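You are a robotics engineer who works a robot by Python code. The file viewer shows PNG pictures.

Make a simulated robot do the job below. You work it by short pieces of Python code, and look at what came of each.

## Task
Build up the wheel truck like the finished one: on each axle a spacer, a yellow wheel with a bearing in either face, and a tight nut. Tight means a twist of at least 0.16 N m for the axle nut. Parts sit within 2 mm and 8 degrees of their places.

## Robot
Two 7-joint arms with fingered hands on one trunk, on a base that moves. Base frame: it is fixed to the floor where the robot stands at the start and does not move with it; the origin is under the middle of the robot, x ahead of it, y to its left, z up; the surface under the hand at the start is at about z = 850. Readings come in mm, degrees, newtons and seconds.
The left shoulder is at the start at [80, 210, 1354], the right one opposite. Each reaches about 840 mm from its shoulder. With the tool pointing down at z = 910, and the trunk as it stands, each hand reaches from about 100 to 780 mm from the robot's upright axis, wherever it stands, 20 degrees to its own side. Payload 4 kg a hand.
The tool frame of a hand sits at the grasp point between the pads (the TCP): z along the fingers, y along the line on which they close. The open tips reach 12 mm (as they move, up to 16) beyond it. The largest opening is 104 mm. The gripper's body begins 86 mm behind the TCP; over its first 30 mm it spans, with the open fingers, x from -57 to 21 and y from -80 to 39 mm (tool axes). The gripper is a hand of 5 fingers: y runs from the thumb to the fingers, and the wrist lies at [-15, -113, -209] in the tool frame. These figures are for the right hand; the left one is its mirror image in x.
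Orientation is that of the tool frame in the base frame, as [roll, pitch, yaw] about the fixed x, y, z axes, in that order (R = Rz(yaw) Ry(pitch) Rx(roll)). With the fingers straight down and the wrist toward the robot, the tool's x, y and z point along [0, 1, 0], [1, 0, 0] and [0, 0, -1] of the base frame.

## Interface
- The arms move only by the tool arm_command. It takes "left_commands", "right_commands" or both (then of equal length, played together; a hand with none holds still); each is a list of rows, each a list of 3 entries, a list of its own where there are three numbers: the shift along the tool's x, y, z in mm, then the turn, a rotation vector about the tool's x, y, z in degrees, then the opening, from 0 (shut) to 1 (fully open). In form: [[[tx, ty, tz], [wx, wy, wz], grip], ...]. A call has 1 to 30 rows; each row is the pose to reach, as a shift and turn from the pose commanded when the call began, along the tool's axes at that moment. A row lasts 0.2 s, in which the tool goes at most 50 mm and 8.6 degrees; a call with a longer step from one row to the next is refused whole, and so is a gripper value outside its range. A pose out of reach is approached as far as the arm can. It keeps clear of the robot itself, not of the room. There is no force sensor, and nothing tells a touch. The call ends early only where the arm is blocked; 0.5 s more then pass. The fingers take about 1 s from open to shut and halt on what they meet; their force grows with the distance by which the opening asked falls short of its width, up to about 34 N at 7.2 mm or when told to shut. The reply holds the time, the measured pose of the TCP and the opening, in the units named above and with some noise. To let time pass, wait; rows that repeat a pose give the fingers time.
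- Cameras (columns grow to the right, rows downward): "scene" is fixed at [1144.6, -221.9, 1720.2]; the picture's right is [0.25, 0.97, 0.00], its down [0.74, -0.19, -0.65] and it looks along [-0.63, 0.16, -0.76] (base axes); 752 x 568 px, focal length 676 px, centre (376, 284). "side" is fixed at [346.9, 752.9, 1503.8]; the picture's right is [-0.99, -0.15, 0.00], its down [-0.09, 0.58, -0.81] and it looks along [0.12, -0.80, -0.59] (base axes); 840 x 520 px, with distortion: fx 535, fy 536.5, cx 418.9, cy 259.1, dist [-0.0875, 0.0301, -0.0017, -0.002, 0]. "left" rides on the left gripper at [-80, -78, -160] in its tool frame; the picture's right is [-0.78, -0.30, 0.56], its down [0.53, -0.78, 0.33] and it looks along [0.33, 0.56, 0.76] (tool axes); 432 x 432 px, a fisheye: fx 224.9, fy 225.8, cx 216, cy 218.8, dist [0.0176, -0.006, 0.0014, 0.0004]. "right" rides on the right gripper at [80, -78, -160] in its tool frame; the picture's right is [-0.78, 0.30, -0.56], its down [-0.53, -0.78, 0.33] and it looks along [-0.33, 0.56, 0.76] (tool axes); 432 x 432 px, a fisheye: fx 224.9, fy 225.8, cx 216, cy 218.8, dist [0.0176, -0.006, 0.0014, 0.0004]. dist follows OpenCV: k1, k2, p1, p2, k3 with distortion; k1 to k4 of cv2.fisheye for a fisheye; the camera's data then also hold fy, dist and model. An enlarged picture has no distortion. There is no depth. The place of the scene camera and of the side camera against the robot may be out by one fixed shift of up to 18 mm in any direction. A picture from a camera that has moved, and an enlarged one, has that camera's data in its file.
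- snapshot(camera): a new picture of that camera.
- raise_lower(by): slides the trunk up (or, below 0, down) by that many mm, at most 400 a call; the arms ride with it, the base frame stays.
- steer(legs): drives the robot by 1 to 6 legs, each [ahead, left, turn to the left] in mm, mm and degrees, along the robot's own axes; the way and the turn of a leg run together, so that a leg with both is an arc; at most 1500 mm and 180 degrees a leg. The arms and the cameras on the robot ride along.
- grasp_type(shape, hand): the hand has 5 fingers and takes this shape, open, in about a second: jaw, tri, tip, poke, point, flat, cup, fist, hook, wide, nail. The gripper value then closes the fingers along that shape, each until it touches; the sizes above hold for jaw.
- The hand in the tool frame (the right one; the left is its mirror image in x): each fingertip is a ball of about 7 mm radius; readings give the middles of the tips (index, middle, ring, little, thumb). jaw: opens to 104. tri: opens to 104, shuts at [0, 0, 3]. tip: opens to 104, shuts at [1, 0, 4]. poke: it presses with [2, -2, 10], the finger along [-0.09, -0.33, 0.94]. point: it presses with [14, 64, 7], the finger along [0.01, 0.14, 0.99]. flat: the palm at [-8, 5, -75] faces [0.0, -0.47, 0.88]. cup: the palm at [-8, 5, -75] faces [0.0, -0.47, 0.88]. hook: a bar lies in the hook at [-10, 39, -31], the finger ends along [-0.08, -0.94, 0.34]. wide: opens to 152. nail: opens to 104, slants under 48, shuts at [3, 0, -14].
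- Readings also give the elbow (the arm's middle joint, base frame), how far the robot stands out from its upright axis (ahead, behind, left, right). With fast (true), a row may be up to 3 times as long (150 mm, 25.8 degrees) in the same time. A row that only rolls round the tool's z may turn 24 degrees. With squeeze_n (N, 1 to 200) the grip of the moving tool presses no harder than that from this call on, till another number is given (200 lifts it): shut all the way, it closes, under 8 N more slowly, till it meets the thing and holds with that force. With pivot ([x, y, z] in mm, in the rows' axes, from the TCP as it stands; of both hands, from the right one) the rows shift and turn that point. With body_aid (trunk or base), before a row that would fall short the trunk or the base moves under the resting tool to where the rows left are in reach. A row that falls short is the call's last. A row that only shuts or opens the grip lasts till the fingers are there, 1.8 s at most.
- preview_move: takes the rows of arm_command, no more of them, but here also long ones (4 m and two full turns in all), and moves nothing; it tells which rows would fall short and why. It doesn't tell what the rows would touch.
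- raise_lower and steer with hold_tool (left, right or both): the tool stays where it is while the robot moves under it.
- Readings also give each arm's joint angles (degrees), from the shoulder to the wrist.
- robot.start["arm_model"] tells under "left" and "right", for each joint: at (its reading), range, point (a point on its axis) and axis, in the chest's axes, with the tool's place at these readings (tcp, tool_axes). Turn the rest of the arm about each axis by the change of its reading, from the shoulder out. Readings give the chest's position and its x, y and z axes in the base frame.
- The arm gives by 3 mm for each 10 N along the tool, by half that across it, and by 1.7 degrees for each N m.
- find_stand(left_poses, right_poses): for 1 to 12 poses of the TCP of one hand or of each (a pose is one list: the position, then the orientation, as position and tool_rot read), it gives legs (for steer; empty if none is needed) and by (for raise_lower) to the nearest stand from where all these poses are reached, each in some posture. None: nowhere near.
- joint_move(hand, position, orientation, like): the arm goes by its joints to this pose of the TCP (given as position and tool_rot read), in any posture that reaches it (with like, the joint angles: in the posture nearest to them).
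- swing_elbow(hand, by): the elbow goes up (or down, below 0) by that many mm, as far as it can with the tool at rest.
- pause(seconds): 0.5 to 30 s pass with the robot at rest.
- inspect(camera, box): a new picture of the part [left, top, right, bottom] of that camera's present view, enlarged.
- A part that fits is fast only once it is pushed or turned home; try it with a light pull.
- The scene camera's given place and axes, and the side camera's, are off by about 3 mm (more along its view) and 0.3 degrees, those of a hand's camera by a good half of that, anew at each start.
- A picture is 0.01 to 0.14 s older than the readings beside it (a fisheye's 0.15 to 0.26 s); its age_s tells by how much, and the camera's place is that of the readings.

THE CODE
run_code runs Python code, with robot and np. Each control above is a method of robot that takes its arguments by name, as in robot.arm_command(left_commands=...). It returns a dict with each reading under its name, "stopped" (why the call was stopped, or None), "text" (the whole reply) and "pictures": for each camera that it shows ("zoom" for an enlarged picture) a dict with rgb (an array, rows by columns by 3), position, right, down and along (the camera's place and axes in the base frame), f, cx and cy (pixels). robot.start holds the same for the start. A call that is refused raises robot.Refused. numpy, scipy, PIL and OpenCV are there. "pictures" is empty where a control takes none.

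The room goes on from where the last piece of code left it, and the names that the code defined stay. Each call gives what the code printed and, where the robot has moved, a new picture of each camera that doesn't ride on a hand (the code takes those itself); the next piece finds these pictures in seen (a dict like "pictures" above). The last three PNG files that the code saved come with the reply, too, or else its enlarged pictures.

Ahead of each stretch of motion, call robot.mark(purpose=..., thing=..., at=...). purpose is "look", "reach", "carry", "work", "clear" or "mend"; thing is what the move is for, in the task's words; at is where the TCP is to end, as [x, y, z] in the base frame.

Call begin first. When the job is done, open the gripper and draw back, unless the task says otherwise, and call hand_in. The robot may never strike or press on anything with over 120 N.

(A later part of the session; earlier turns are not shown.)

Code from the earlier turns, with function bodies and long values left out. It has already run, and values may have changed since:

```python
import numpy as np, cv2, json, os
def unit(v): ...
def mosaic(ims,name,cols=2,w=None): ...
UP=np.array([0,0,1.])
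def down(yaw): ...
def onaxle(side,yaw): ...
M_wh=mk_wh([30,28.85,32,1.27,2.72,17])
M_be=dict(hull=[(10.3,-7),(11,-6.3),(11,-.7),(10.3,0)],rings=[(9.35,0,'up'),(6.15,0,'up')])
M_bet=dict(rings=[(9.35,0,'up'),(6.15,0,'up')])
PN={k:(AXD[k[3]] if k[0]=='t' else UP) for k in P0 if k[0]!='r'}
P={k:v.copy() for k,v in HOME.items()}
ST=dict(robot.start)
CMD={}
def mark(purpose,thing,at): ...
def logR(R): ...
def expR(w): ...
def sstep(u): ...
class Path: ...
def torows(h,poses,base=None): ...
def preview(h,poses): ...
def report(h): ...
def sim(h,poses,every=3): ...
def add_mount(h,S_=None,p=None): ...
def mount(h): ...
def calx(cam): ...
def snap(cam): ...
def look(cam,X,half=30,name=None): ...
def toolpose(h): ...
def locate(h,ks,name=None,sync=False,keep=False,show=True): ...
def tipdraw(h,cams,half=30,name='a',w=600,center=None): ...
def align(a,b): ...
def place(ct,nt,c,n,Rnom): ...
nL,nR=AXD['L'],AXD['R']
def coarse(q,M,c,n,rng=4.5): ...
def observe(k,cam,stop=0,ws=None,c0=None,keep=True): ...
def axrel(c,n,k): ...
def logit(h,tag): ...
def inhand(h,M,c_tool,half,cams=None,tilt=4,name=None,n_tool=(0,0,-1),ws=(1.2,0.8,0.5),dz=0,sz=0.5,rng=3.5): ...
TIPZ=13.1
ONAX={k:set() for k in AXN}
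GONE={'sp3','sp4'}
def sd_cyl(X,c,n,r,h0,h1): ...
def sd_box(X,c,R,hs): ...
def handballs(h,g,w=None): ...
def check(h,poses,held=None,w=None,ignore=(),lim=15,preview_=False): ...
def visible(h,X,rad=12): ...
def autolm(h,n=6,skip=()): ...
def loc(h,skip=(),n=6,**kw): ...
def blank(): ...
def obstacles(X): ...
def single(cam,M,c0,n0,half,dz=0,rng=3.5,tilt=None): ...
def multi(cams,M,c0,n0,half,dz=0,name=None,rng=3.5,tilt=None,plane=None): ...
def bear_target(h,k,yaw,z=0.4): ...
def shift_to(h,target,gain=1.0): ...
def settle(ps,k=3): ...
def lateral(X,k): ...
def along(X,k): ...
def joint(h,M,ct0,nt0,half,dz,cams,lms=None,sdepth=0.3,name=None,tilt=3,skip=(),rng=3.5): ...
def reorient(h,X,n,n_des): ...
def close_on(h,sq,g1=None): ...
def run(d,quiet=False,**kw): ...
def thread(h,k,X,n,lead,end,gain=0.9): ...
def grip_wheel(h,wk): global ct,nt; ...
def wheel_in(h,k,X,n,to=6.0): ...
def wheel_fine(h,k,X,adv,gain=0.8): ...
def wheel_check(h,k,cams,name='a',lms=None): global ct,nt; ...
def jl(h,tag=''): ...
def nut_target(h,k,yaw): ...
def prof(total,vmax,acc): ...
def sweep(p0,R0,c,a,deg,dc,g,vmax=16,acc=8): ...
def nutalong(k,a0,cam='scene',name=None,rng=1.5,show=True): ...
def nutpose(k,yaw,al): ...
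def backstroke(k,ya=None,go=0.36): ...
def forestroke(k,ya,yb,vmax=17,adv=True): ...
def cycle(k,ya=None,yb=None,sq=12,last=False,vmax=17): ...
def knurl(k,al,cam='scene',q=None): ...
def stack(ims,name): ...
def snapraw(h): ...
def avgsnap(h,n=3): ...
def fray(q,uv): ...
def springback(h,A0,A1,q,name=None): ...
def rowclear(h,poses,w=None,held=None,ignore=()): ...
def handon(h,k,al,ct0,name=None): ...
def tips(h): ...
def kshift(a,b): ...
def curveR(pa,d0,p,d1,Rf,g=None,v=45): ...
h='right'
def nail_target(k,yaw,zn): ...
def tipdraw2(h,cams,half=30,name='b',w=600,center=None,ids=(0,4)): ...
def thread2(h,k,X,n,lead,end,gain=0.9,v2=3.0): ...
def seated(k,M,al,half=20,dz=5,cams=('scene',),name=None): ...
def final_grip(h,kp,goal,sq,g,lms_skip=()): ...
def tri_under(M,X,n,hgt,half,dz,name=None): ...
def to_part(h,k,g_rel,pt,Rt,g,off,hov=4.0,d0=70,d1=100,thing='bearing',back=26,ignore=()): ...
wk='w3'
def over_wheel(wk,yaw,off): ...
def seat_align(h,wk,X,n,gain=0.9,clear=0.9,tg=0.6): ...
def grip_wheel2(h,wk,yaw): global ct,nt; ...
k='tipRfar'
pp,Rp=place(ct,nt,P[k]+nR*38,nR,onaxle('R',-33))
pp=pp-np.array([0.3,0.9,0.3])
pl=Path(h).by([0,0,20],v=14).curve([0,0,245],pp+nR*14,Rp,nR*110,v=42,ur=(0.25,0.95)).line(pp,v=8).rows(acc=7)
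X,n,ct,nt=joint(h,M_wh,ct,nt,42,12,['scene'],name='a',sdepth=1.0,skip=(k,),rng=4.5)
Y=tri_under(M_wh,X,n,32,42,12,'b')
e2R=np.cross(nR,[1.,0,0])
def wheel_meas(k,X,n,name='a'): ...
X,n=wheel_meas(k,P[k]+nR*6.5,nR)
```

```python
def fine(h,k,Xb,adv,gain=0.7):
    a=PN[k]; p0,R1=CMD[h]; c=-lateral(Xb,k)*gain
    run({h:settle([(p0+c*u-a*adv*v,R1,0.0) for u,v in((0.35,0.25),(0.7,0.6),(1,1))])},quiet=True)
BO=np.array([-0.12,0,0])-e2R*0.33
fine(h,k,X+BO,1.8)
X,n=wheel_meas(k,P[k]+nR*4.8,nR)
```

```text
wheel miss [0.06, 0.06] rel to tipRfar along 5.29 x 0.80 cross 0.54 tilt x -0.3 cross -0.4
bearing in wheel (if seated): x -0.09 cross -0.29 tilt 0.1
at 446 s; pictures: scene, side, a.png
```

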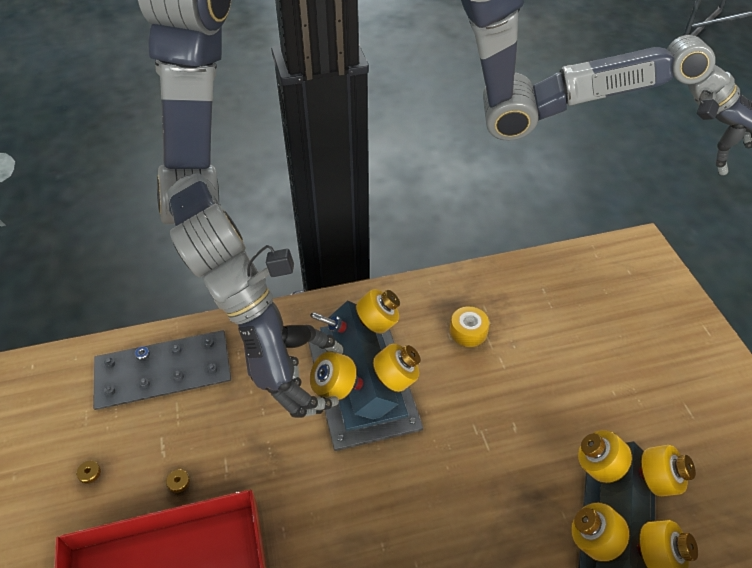

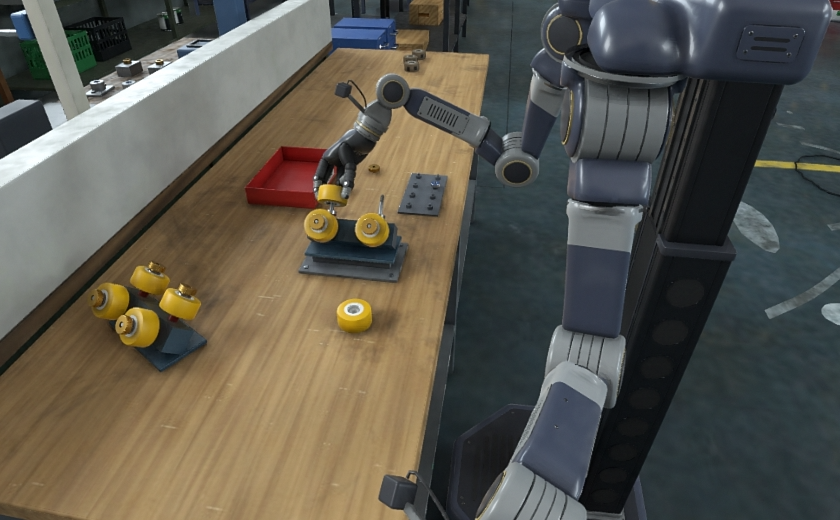

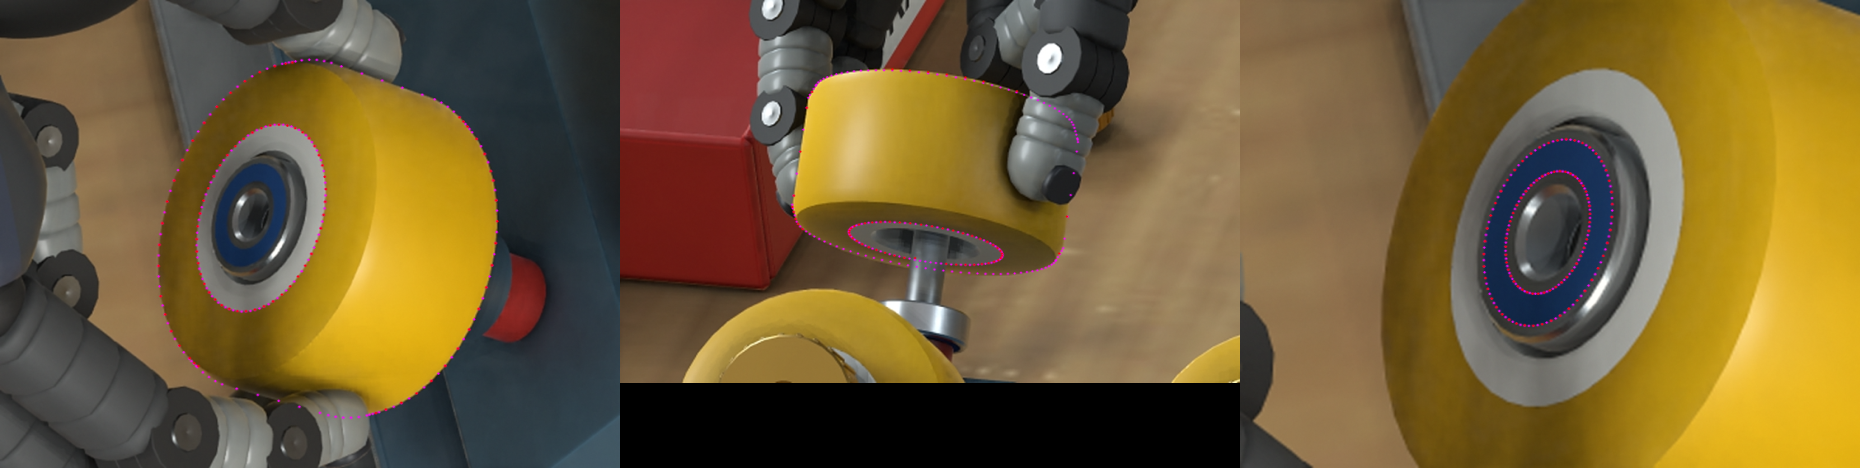

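```python
p0,R1=CMD[h]
run({h:settle([(p0-nR*s+np.array([-0.1,0,0])-e2R*0.1,R1,0.0) for s in(1.0,2.2,3.4)])},quiet=True)
X,n=wheel_meas(k,P[k]+nR*1.9,nR)
```

```text
wheel miss [0.04, 0.04] rel to tipRfar along 0.67 x 1.04 cross -0.23 tilt x -0.4 cross -0.5
bearing in wheel (if seated): x -1.87 cross -2.59 tilt 5.0
at 448 s; pictures: scene, side, a.png
```

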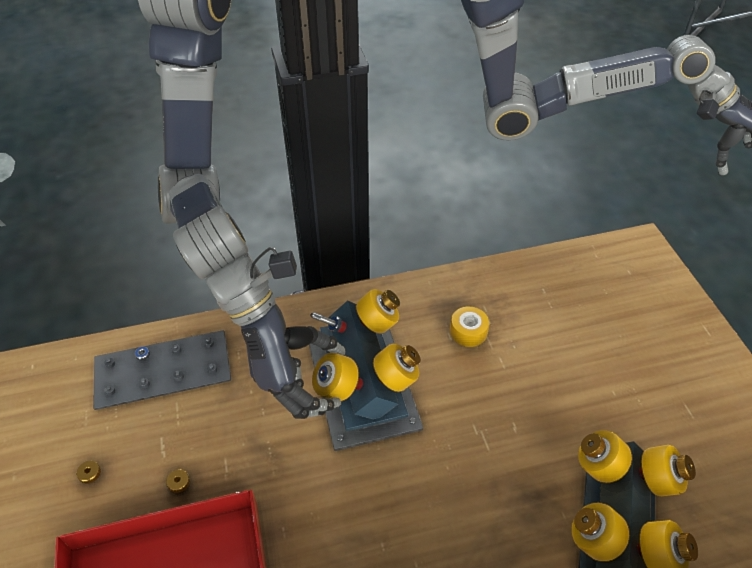

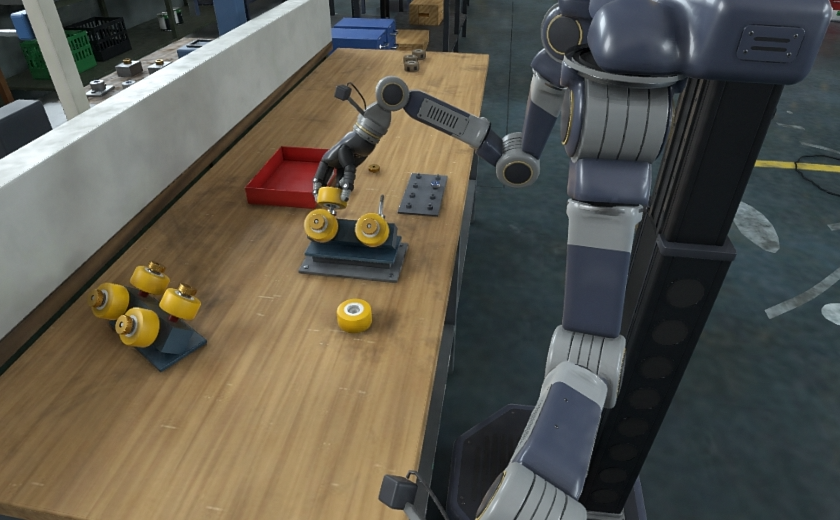

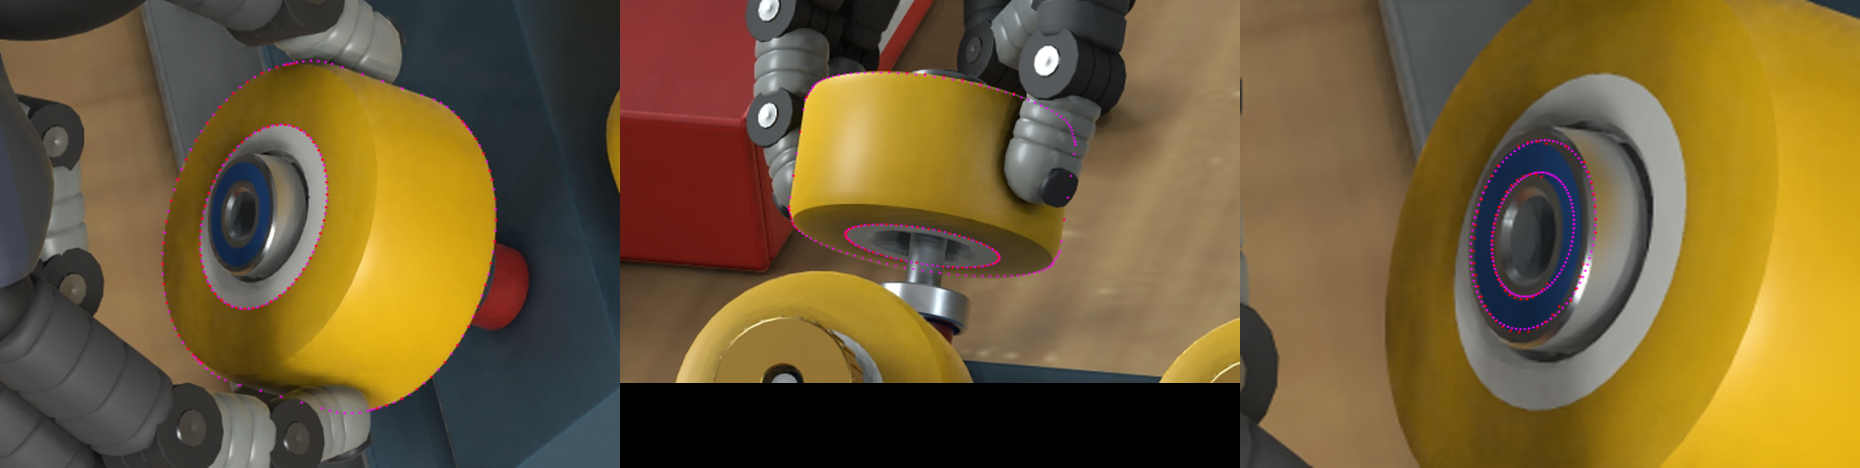

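```python
p0,R1=CMD[h]; c=np.array([-0.6,0,0])+e2R*0.4
run({h:settle([(p0+c*u,R1,0.0) for u in(0.4,0.75,1)],4)},quiet=True)
X,n=wheel_meas(k,P[k]+nR*0.7,nR)
```

```text
wheel miss [0.02, 0.02] rel to tipRfar along 0.49 x -0.45 cross 0.24 tilt x -0.5 cross -0.9
bearing in wheel (if seated): x 0.30 cross -0.34 tilt 0.1
at 449 s; pictures: scene, side, a.png
```

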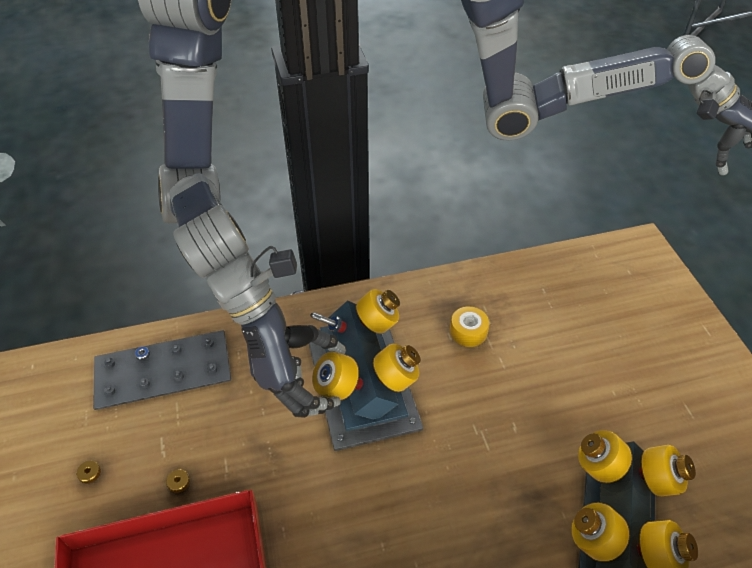

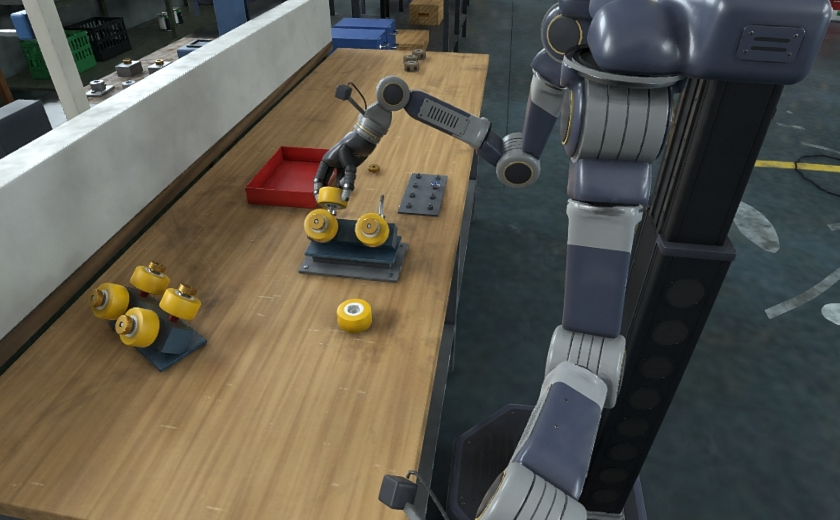

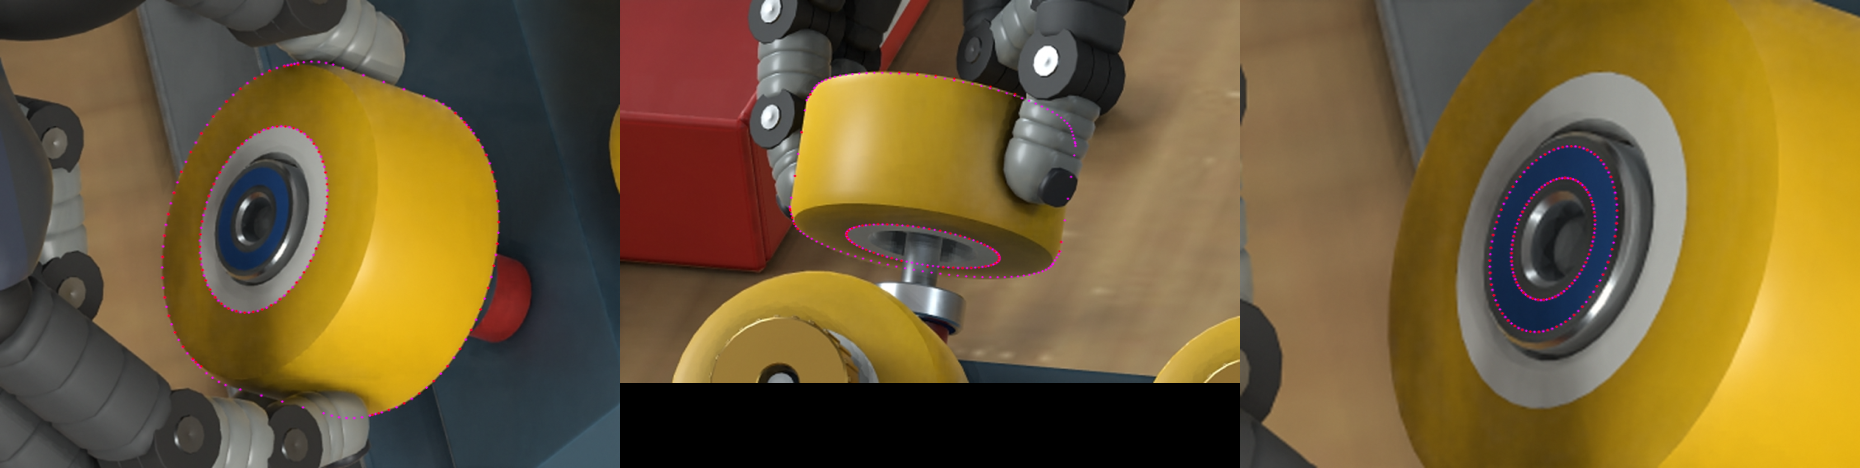

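```python
p1,R1=reorient(h,X,n,nR); p0,R0=CMD[h]; d=along(X,k)+15.9; w=logR(R1@R0.T); c=np.array([0.15,0,0])-e2R*0.05; N=8
run({h:settle([(p0+(p1-p0+c)*min(1,(i+1)/4)-nR*d*(i+1)/N,expR(w*min(1,(i+1)/4))@R0,0.0) for i in range(N)])},quiet=True)
X,n=wheel_meas(k,P[k]-nR*15.1,nR)
```

```text
wheel miss [0.05, 0.05] rel to tipRfar along -14.43 x -0.88 cross -0.00 tilt x -0.2 cross 0.1
bearing in wheel (if seated): x 0.48 cross -0.10 tilt 0.3
at 451 s; pictures: scene, side, a.png
```

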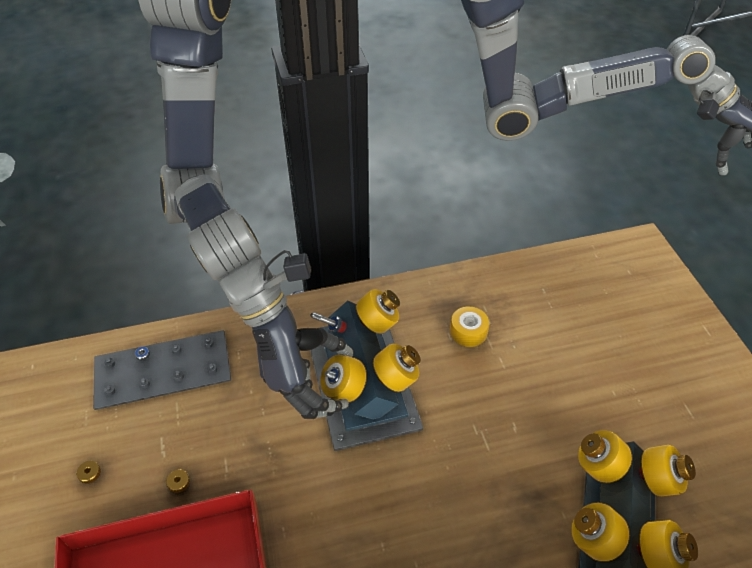

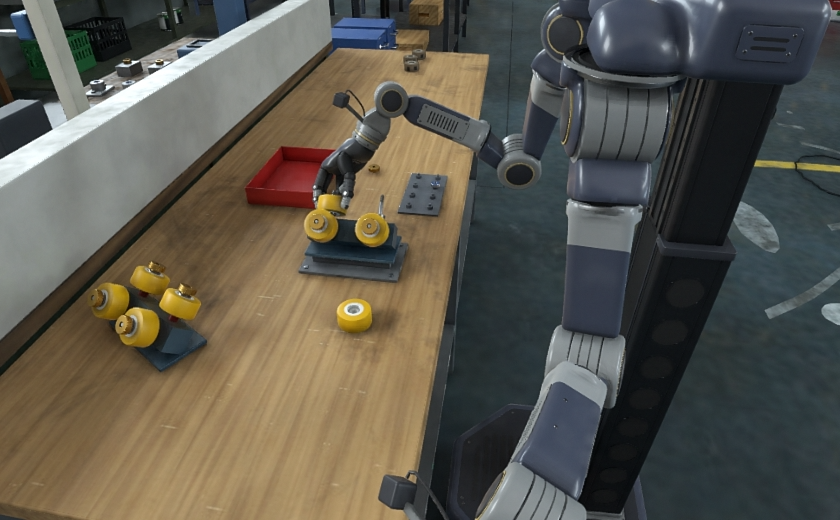

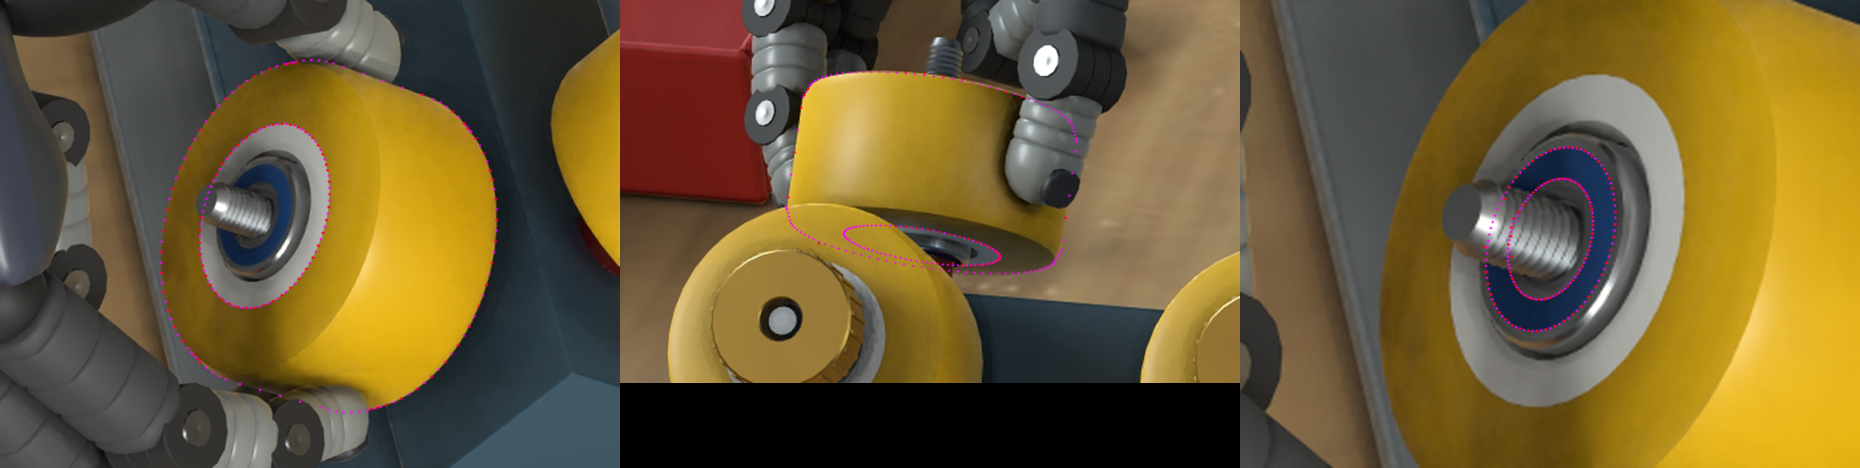

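```python
pt,Rt=bear_target(h,'b7',25)
rel,pl,ok=to_part(h,k,0.72,pt,Rt,0.36,[-0.8,0.1,-0.7],d0=60,d1=80,back=34)
if ok:
    mark('clear','yellow wheel',CMD[h][0]+nR*34); run({h:rel*2},quiet=True); ONAX[k]|={'wh','b_out'}
    mark('reach','bearing',pt); run({h:settle(pl)},quiet=True)
    p,R=loc(h,name='b'); print(R.T@(P['b7']-p),tips(h))
    X,n=wheel_meas(k,P[k]-nR*15.1,nR)
```

```text
right 19 rows; ik err 0.0 joint use 0.87 end q [ 68.   5. -15. 100.  37. -95. -70.] elbow [ 208. -267.  984.] | near (mm,row,ball): {'block': (24.6, 0, 1), 'b7': (5.5, 18, 0), 'table': (13.3, 18, 1)}
tipRfar 28 | tipRfar 31 | tipRfar 32 | tipRfar 38 | tipRfar 53 | tipRnear 72 | tipRnear 94 | table 120 | table 117 | table 112 | b7 95 | b7 76 | b7 61 | b7 44 | b7 29 | b7 17 | b7 10 | b7 7 | b7 5
every row is in reach
locate right [ 478.46 -430.32  875.65] vs cmd [-0.08 -1.61  0.02] [ 0.26 -0.12 -0.04] vs reading [-0.34  0.68  0.35] res {'b7': 0.5, 'n3': 0.3}
[1.86 0.9  5.11] [[9.0, 25.8, 4.4], [-8.9, 26.2, 3.0], [0.3, -27.3, 2.8]]
wheel miss [0.04, 0.04] rel to tipRfar along -15.17 x -0.45 cross -0.69 tilt x -0.1 cross -0.1
bearing in wheel (if seated): x 0.34 cross 0.39 tilt 0.3
at 458 s; pictures: scene, side, b.png, a.png
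```

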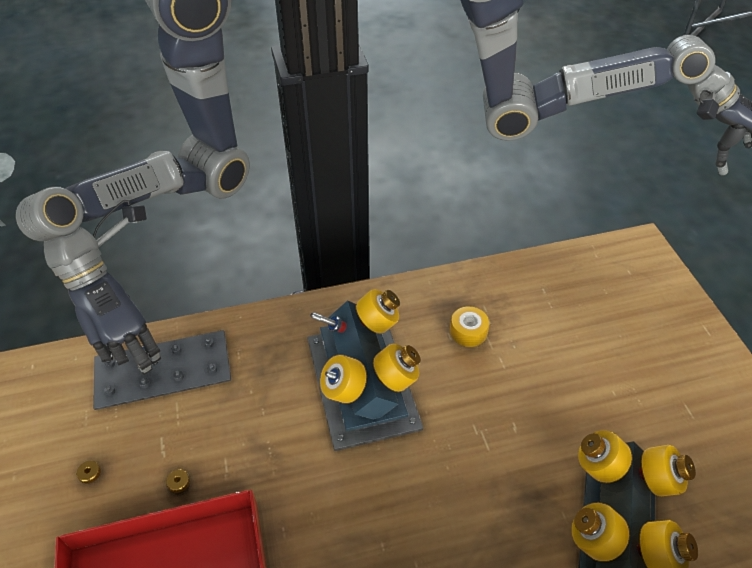

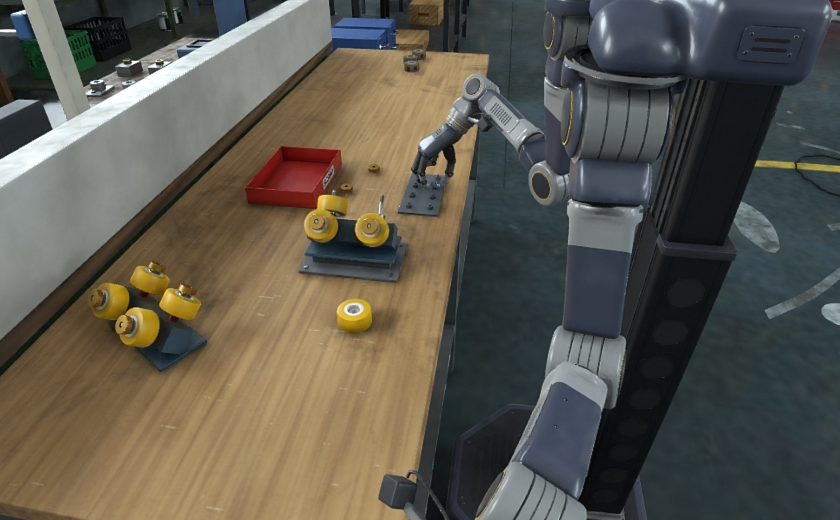

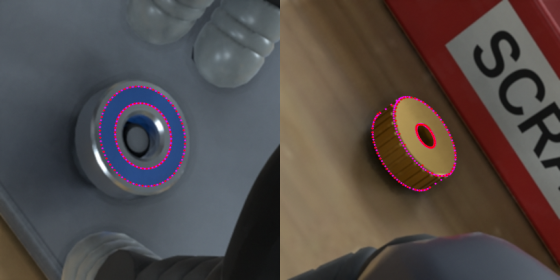

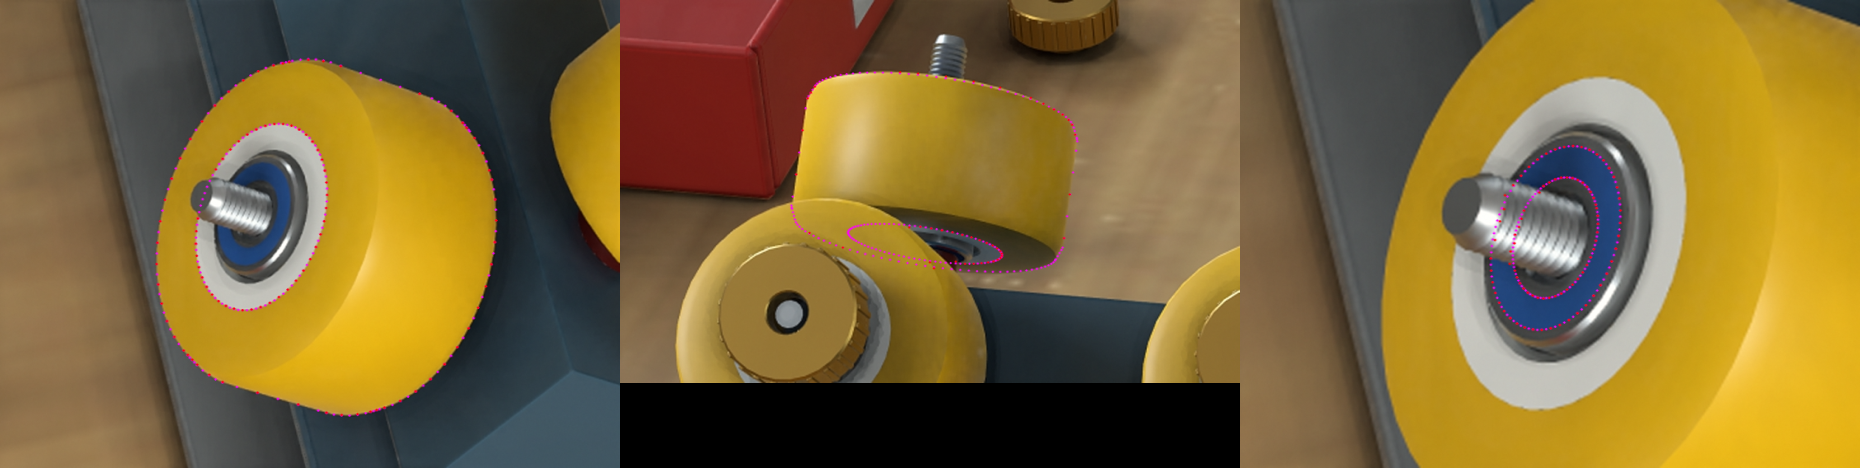

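```python
final_grip(h,'b7',[-0.2,0.8,0.4],8,0.36)
X,n,ct,nt=joint(h,M_be,np.array([-0.2,0.8,0.4]),np.array([0,0,-1.]),22,3,['side'],name='a',sdepth=2,skip=('n4',)); print(X-P['b7'],n)
wk='w1'
pp,Rp=over_wheel(wk,45,[-0.4,-0.2,-1.5])
pl=Path(h).by([0,0,10],v=5).curve([0,0,235],pp+[0,0,22],Rp,[0,-20,190],v=45,ur=(0.1,0.9)).line(pp,v=9).rows(acc=7)
check(h,pl,held=(ct,nt,11,7),w=17,ignore=('table',),lim=50); print(preview(h,pl)[:300].split('\n')[0]); rowclear(h,pl,w=17,held=(ct,nt,11,7))
```

```text
opening 15.6 [[9.0, 13.3, 4.3], [-9.5, 12.2, 4.3], [0.4, -16.9, 3.8]]
joint [ 477.81 -428.64  870.94] sig [0.09 0.27 0.17] in tool [ 0.56  0.43 -0.62] [ 0.02  0.01 -1.  ] tool-cmd [-0.21 -2.23 -0.6 ] 
   lm {'n3': 0.1} part [-0.1  0.  -0.6 -0.1 -0.1]
[-0.65 -0.36  0.41] [0.   0.03 1.  ]
right 24 rows; ik err 0.1 joint use 0.97 end q [  9.  48. -85.  88.  28. -61.  35.] elbow [ 425. -313. 1083.] | near (mm,row,ball): {'tipLnear_nut': (47.0, 15, 0), 'w1': (5.6, 23, 1)}
every row is in reach
table 14 | table 19 | table 27 | table 42 | table 64 | table 90 | table 120 | table 148 | tipRnear 137 | tipRnear 111 | tipRnear 88 | tipRnear 77 | tipRnear 77 | tipLnear_wheel 60 | tipLnear_nut 49 | tipLnear_nut 48 | tipLnear_nut 57 | tipLnear_nut 70 | w1 66 | w1 46 | w1 31 | w1 22 | w1 13 | w1 6
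at 461 s; pictures: scene, side, a.png
```

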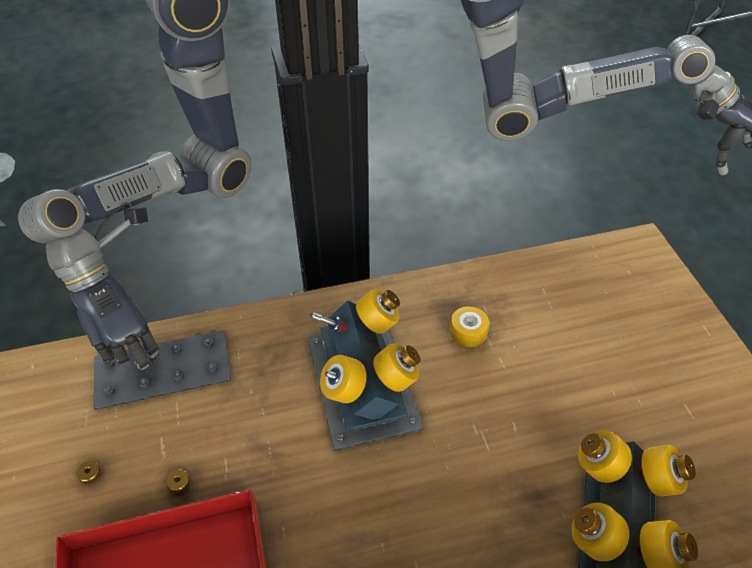

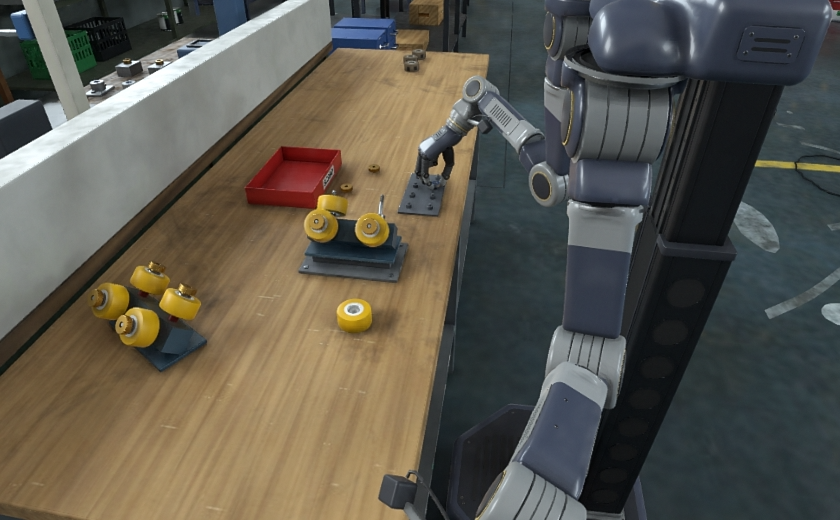

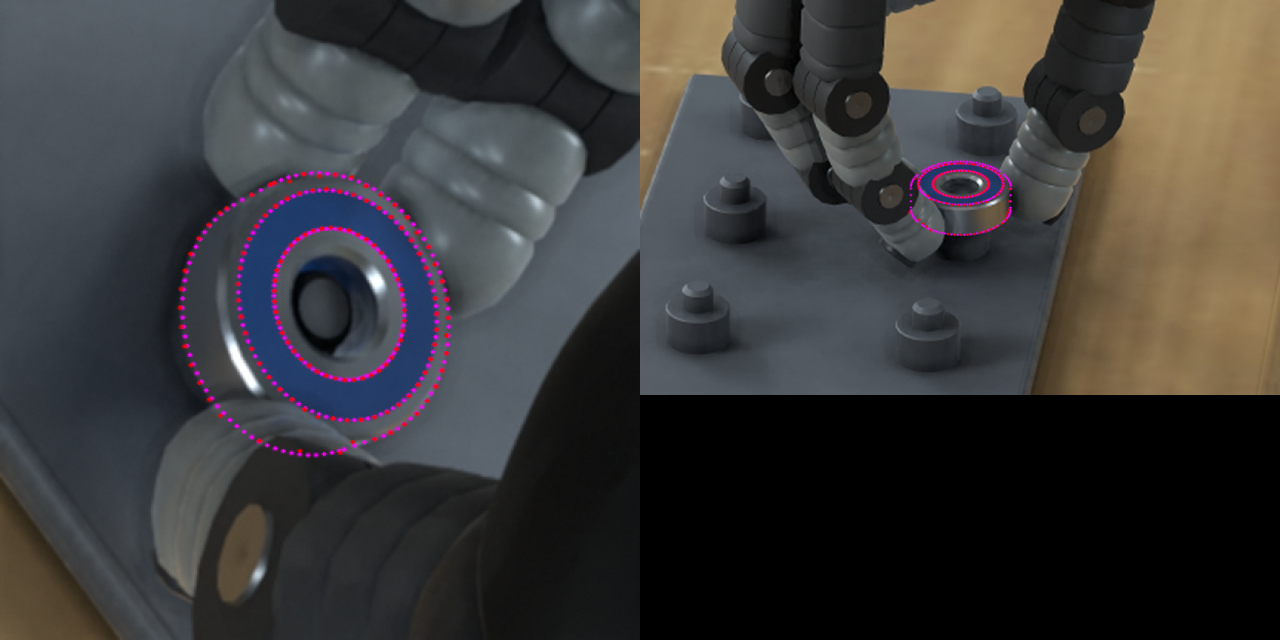

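```python
mark('carry','bearing',pp); run({h:settle(pl)},quiet=True); print(ST['right_opening'],autolm(h))
X,n,ct,nt=joint(h,M_be,ct,nt,22,3,['side'],name='a',sdepth=1.0,lms=[wk],rng=4.5,tilt=5); print(X-n*3.5-P[wk],n,toolpose(h)[0][2]-TIPZ-P[wk][2])
mosaic(joint.ims+[look('scene',P[wk],45)['rgb']],'b',cols=2,w=500)
```

```text
15.4 []
joint [556.31  70.35 899.48] sig [0.08 0.07 0.11] in tool [ 0.31 -0.13 -1.16] [ 0.01  0.01 -1.  ] tool-cmd [ 0.47 -0.74 -1.62] 
   lm {'w1': 0.4} part [ 0.3 -0.  -0.6  0.4  0.4]
[ 0.64 -1.17 14.64] [0.   0.02 1.  ] 3.876107744761157
at 467 s; pictures: scene, side, a.png, b.png
```

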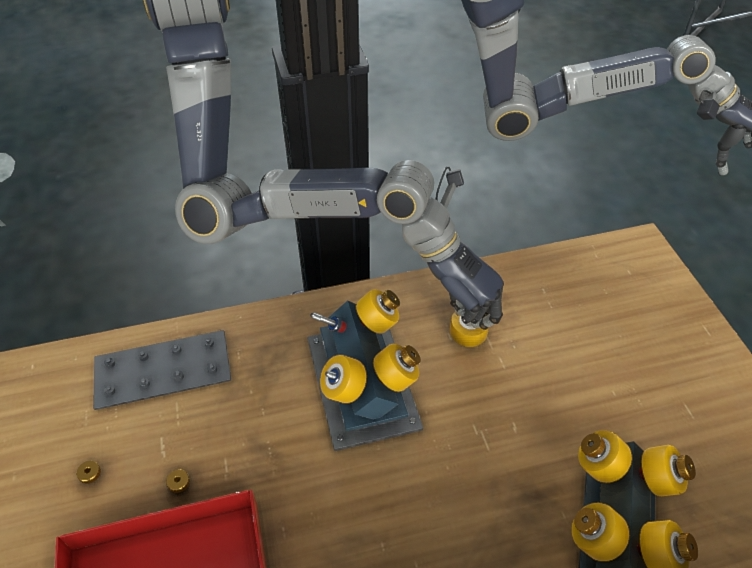

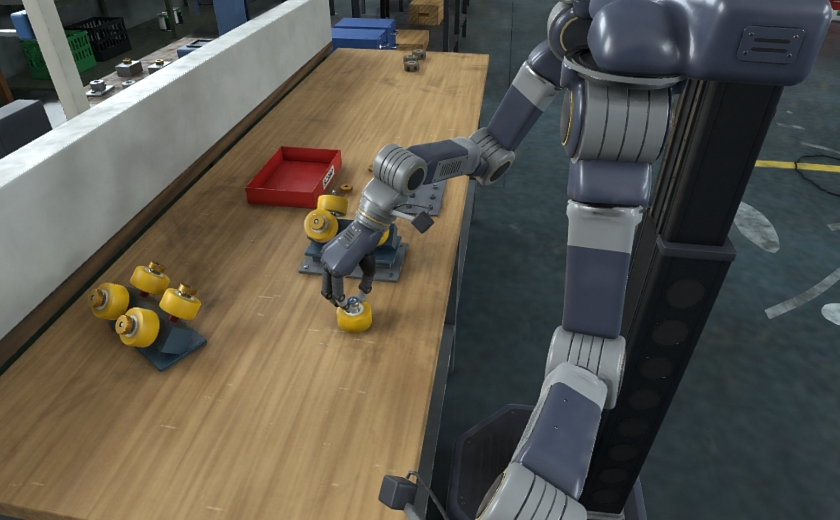

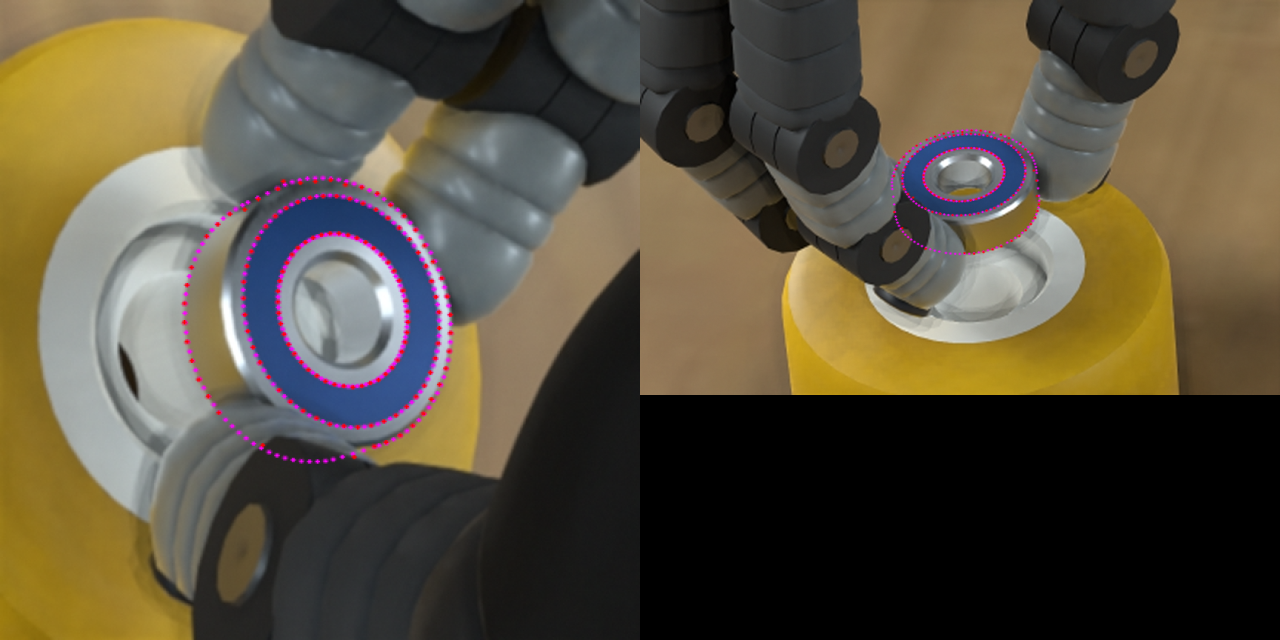

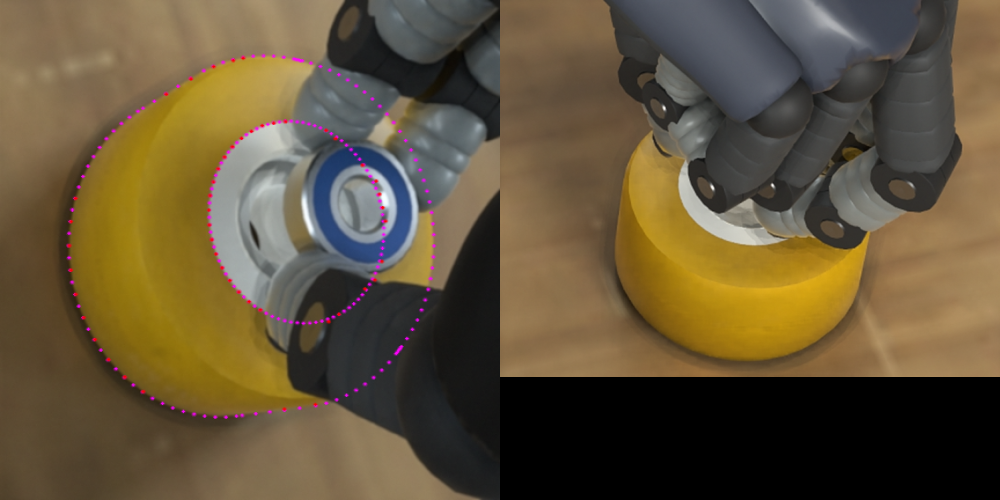

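```python
seat_align(h,wk,X,n,gain=0.45,clear=0.5,tg=0.0)
X,n,ct,nt=joint(h,M_be,ct,nt,22,3,['side'],name='a',sdepth=0.7,lms=[wk],rng=3.0,tilt=5); e=X-n*3.5-P[wk]; print(e,n,toolpose(h)[0][2]-TIPZ-P[wk][2])
if np.hypot(*e[:2])<0.7:
    p0,R1=CMD[h]; mark('clear','bearing',p0); run({h:[(p0,R1,0.27)]*4},quiet=True); p,R=toolpose(h)
    X,n,cb,nb=joint(h,M_bet,R.T@(P[wk]+[0,0,2.1]-p),R.T@UP,22,1,['side'],name='b',sdepth=3,lms=[wk],rng=2.5,tilt=5); print('released',X-P[wk],n)
```

```text
joint [556.04  71.19 895.99] sig [0.08 0.07 0.11] in tool [ 0.36 -0.17 -1.27] [ 0.    0.02 -1.  ] tool-cmd [ 0.56 -0.44 -1.84] 
   lm {'w1': 0.4} part [ 0.3 -0.  -0.2  0.3  0.3]
[ 0.35 -0.33 11.15] [0.01 0.02 1.  ] 0.28364550039589176
joint [555.27  71.64 883.43] sig [0.08 0.07 0.11] in tool [ 1.21 -0.52 11.15] [-0.01  0.   -1.  ] tool-cmd [ 0.6  -0.29 -1.98] 
   lm {'w1': 0.1} part [ 0.   0.  -0.1  0.   0. ]
released [-0.39  0.19  2.09] [0. 0. 1.]
at 470 s; pictures: scene, side, a.png, b.png
```

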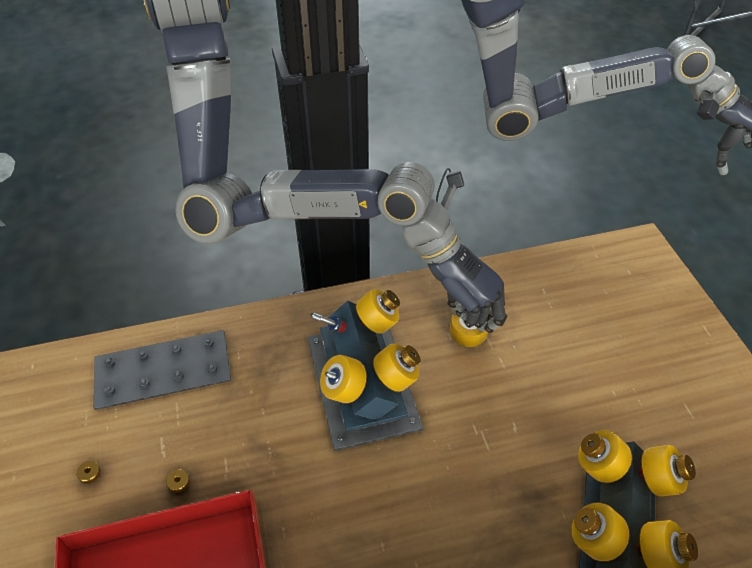

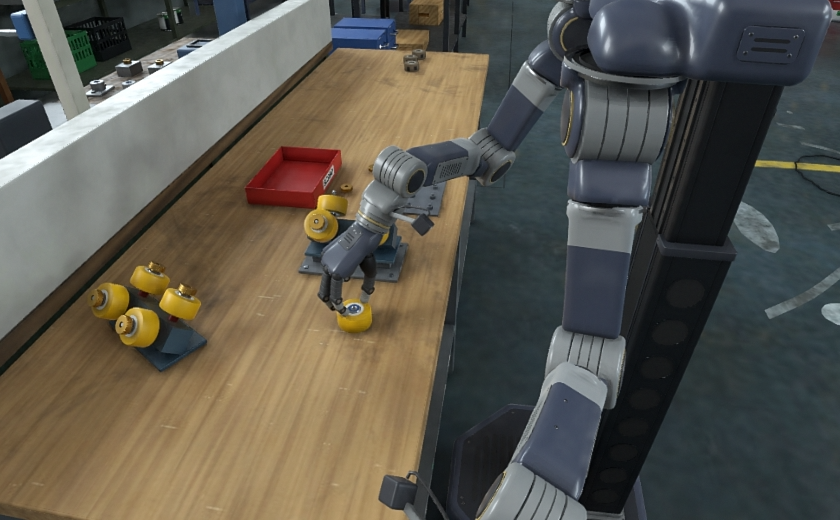

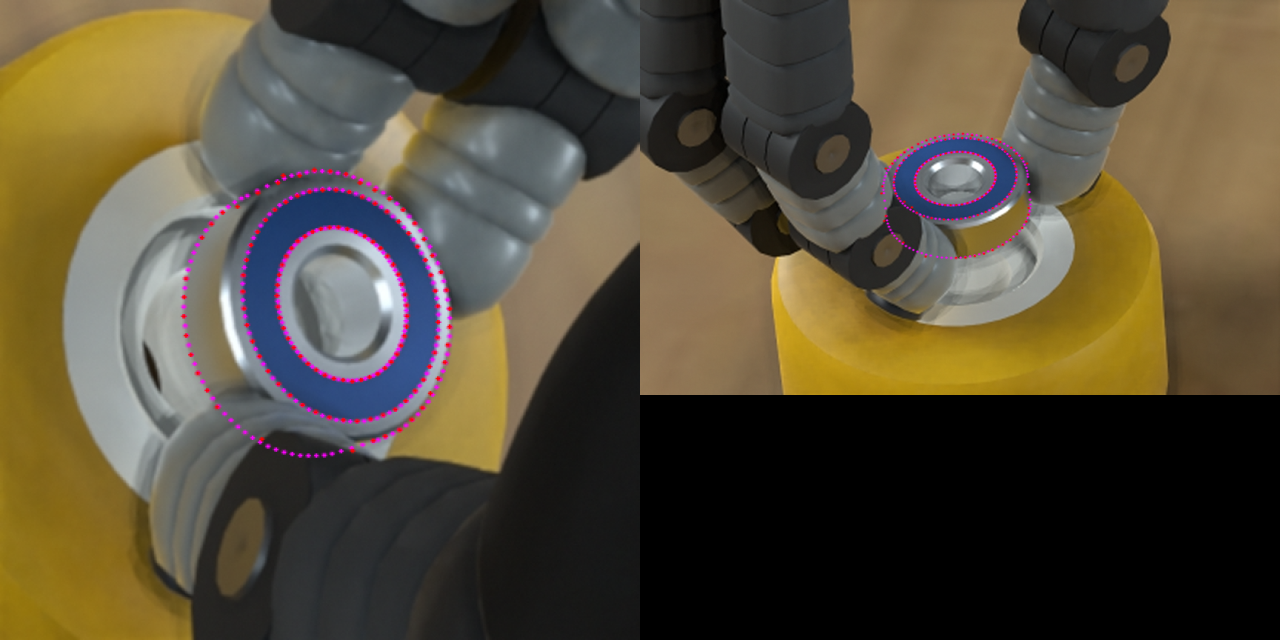

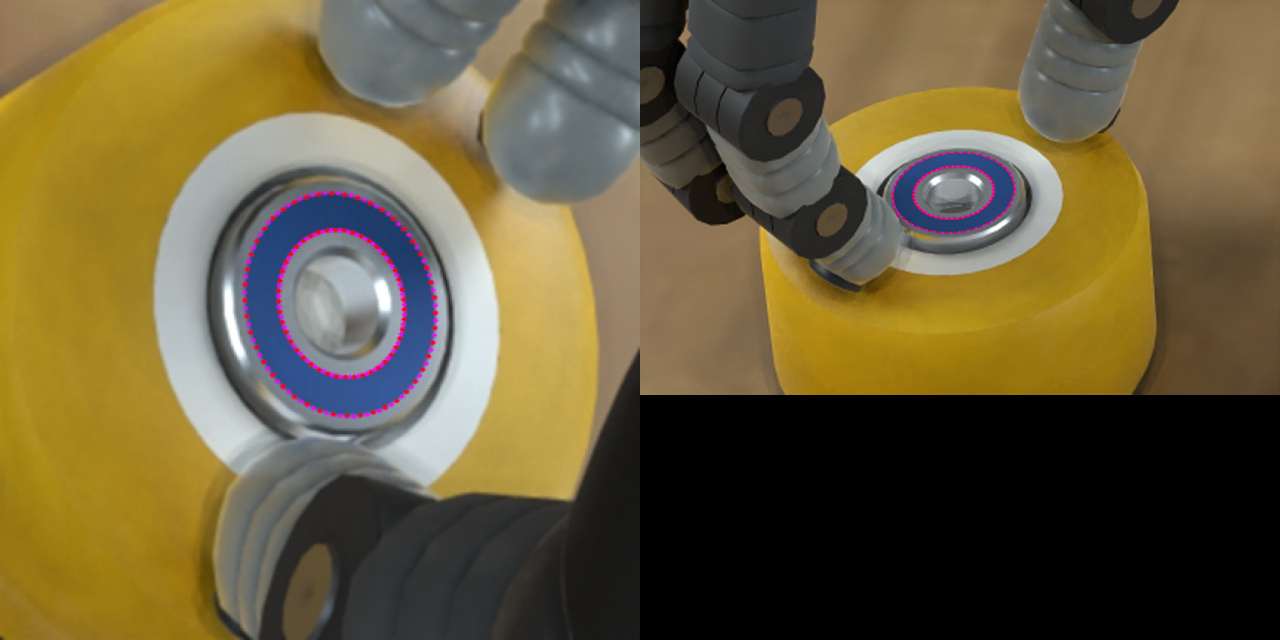

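```python
grip_wheel2(h,wk,45)
k='tipRnear'
for yaw in(-33,-45,-55):
    pp,Rp=place(ct,nt,P[k]+nR*38,nR,onaxle('R',yaw)); pp=pp-np.array([0.5,-0.6,0.0])
    pl=Path(h).by([0,0,20],v=14).curve([0,0,260],pp+nR*14,Rp,nR*130,v=42,ur=(0.2,0.95)).line(pp,v=8).rows(acc=7)
    fin=[(pp-nR*s,Rp,0.0) for s in(15,30,45,54)]+[(pp-nR*54,Rp,0.72),(pp-nR*20,Rp,0.72)]
    check(h,pl+fin,held=(ct,nt,30,32),w=56,ignore=('table',k),lim=40); print(preview(h,pl+fin)[:300].split('\n')[0])
rowclear(h,pl,w=56,held=(ct,nt,30,32))
```

```text
opening 49.4 [[8.6, 32.1, 4.2], [-8.9, 34.0, 4.2], [-0.2, -35.4, 3.0]]
joint [555.13  71.9  882.87] sig [0.2  0.55 0.5 ] in tool [ -0.22  -1.08 -13.04] [-0.01 -0.   -1.  ] tool-cmd [ 0.94  1.23 -1.19] 
   lm {} part [ 0.   0.  -0.5  0.   0. ]
moved [-0.53  0.44  1.53] [-0.  0.  1.]
right 29 rows; ik err 0.1 joint use 0.83 end q [ 81.  34. -93. 118.  41. -74.  73.] elbow [ 214. -427. 1037.] | near (mm,row,ball): {'tipRfar_wheel': (12.5, 27, 3), 'tipLnear_wheel': (6.4, 27, 56), 'block': (12.5, 27, 52), 'truckbase': (27.6, 27, 50), 'tipLnear': (30.5, 26, 56), 'tipRfar': (37.8, 27, 5)}
every row is in reach
right 30 rows; ik err 0.1 joint use 0.84 end q [ 72.  48. -94. 117.  45. -76.  96.] elbow [ 258. -473. 1082.] | near (mm,row,ball): {'tipRfar_wheel': (23.6, 28, 3), 'tipLnear_wheel': (7.6, 28, 56), 'block': (12.5, 28, 49), 'truckbase': (25.3, 28, 2), 'tipLnear': (31.2, 27, 56)}
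every row is in reach
right 31 rows; ik err 0.1 joint use 0.84 end q [ 66.  54. -93. 115.  50. -79. 109.] elbow [ 288. -485. 1107.] | near (mm,row,ball): {'tipLnear_wheel': (6.5, 28, 57), 'tipRfar_wheel': (33.8, 29, 3), 'block': (12.5, 29, 47), 'truckbase': (23.8, 29, 2), 'tipLnear': (30.6, 28, 57)}
every row is in reach
table 12 | table 25 | table 44 | table 69 | tipLnear_nut 69 | tipLnear_nut 58 | tipLnear_nut 54 | tipLnear_nut 51 | tipLnear_nut 57 | tipLnear_wheel 63 | tipLnear_wheel 69 | tipLnear_wheel 75 | tipRnear 78 | tipRnear 71 | tipRnear 67 | tipRnear 65 | tipRnear 63 | tipRnear 62 | tipRnear 60 | tipRnear 55 | tipRnear 49 | tipRnear 40 | tipRnear 32 | tipRnear 28 | tipRnear 26
at 475 s; pictures: scene, side, b.png
```

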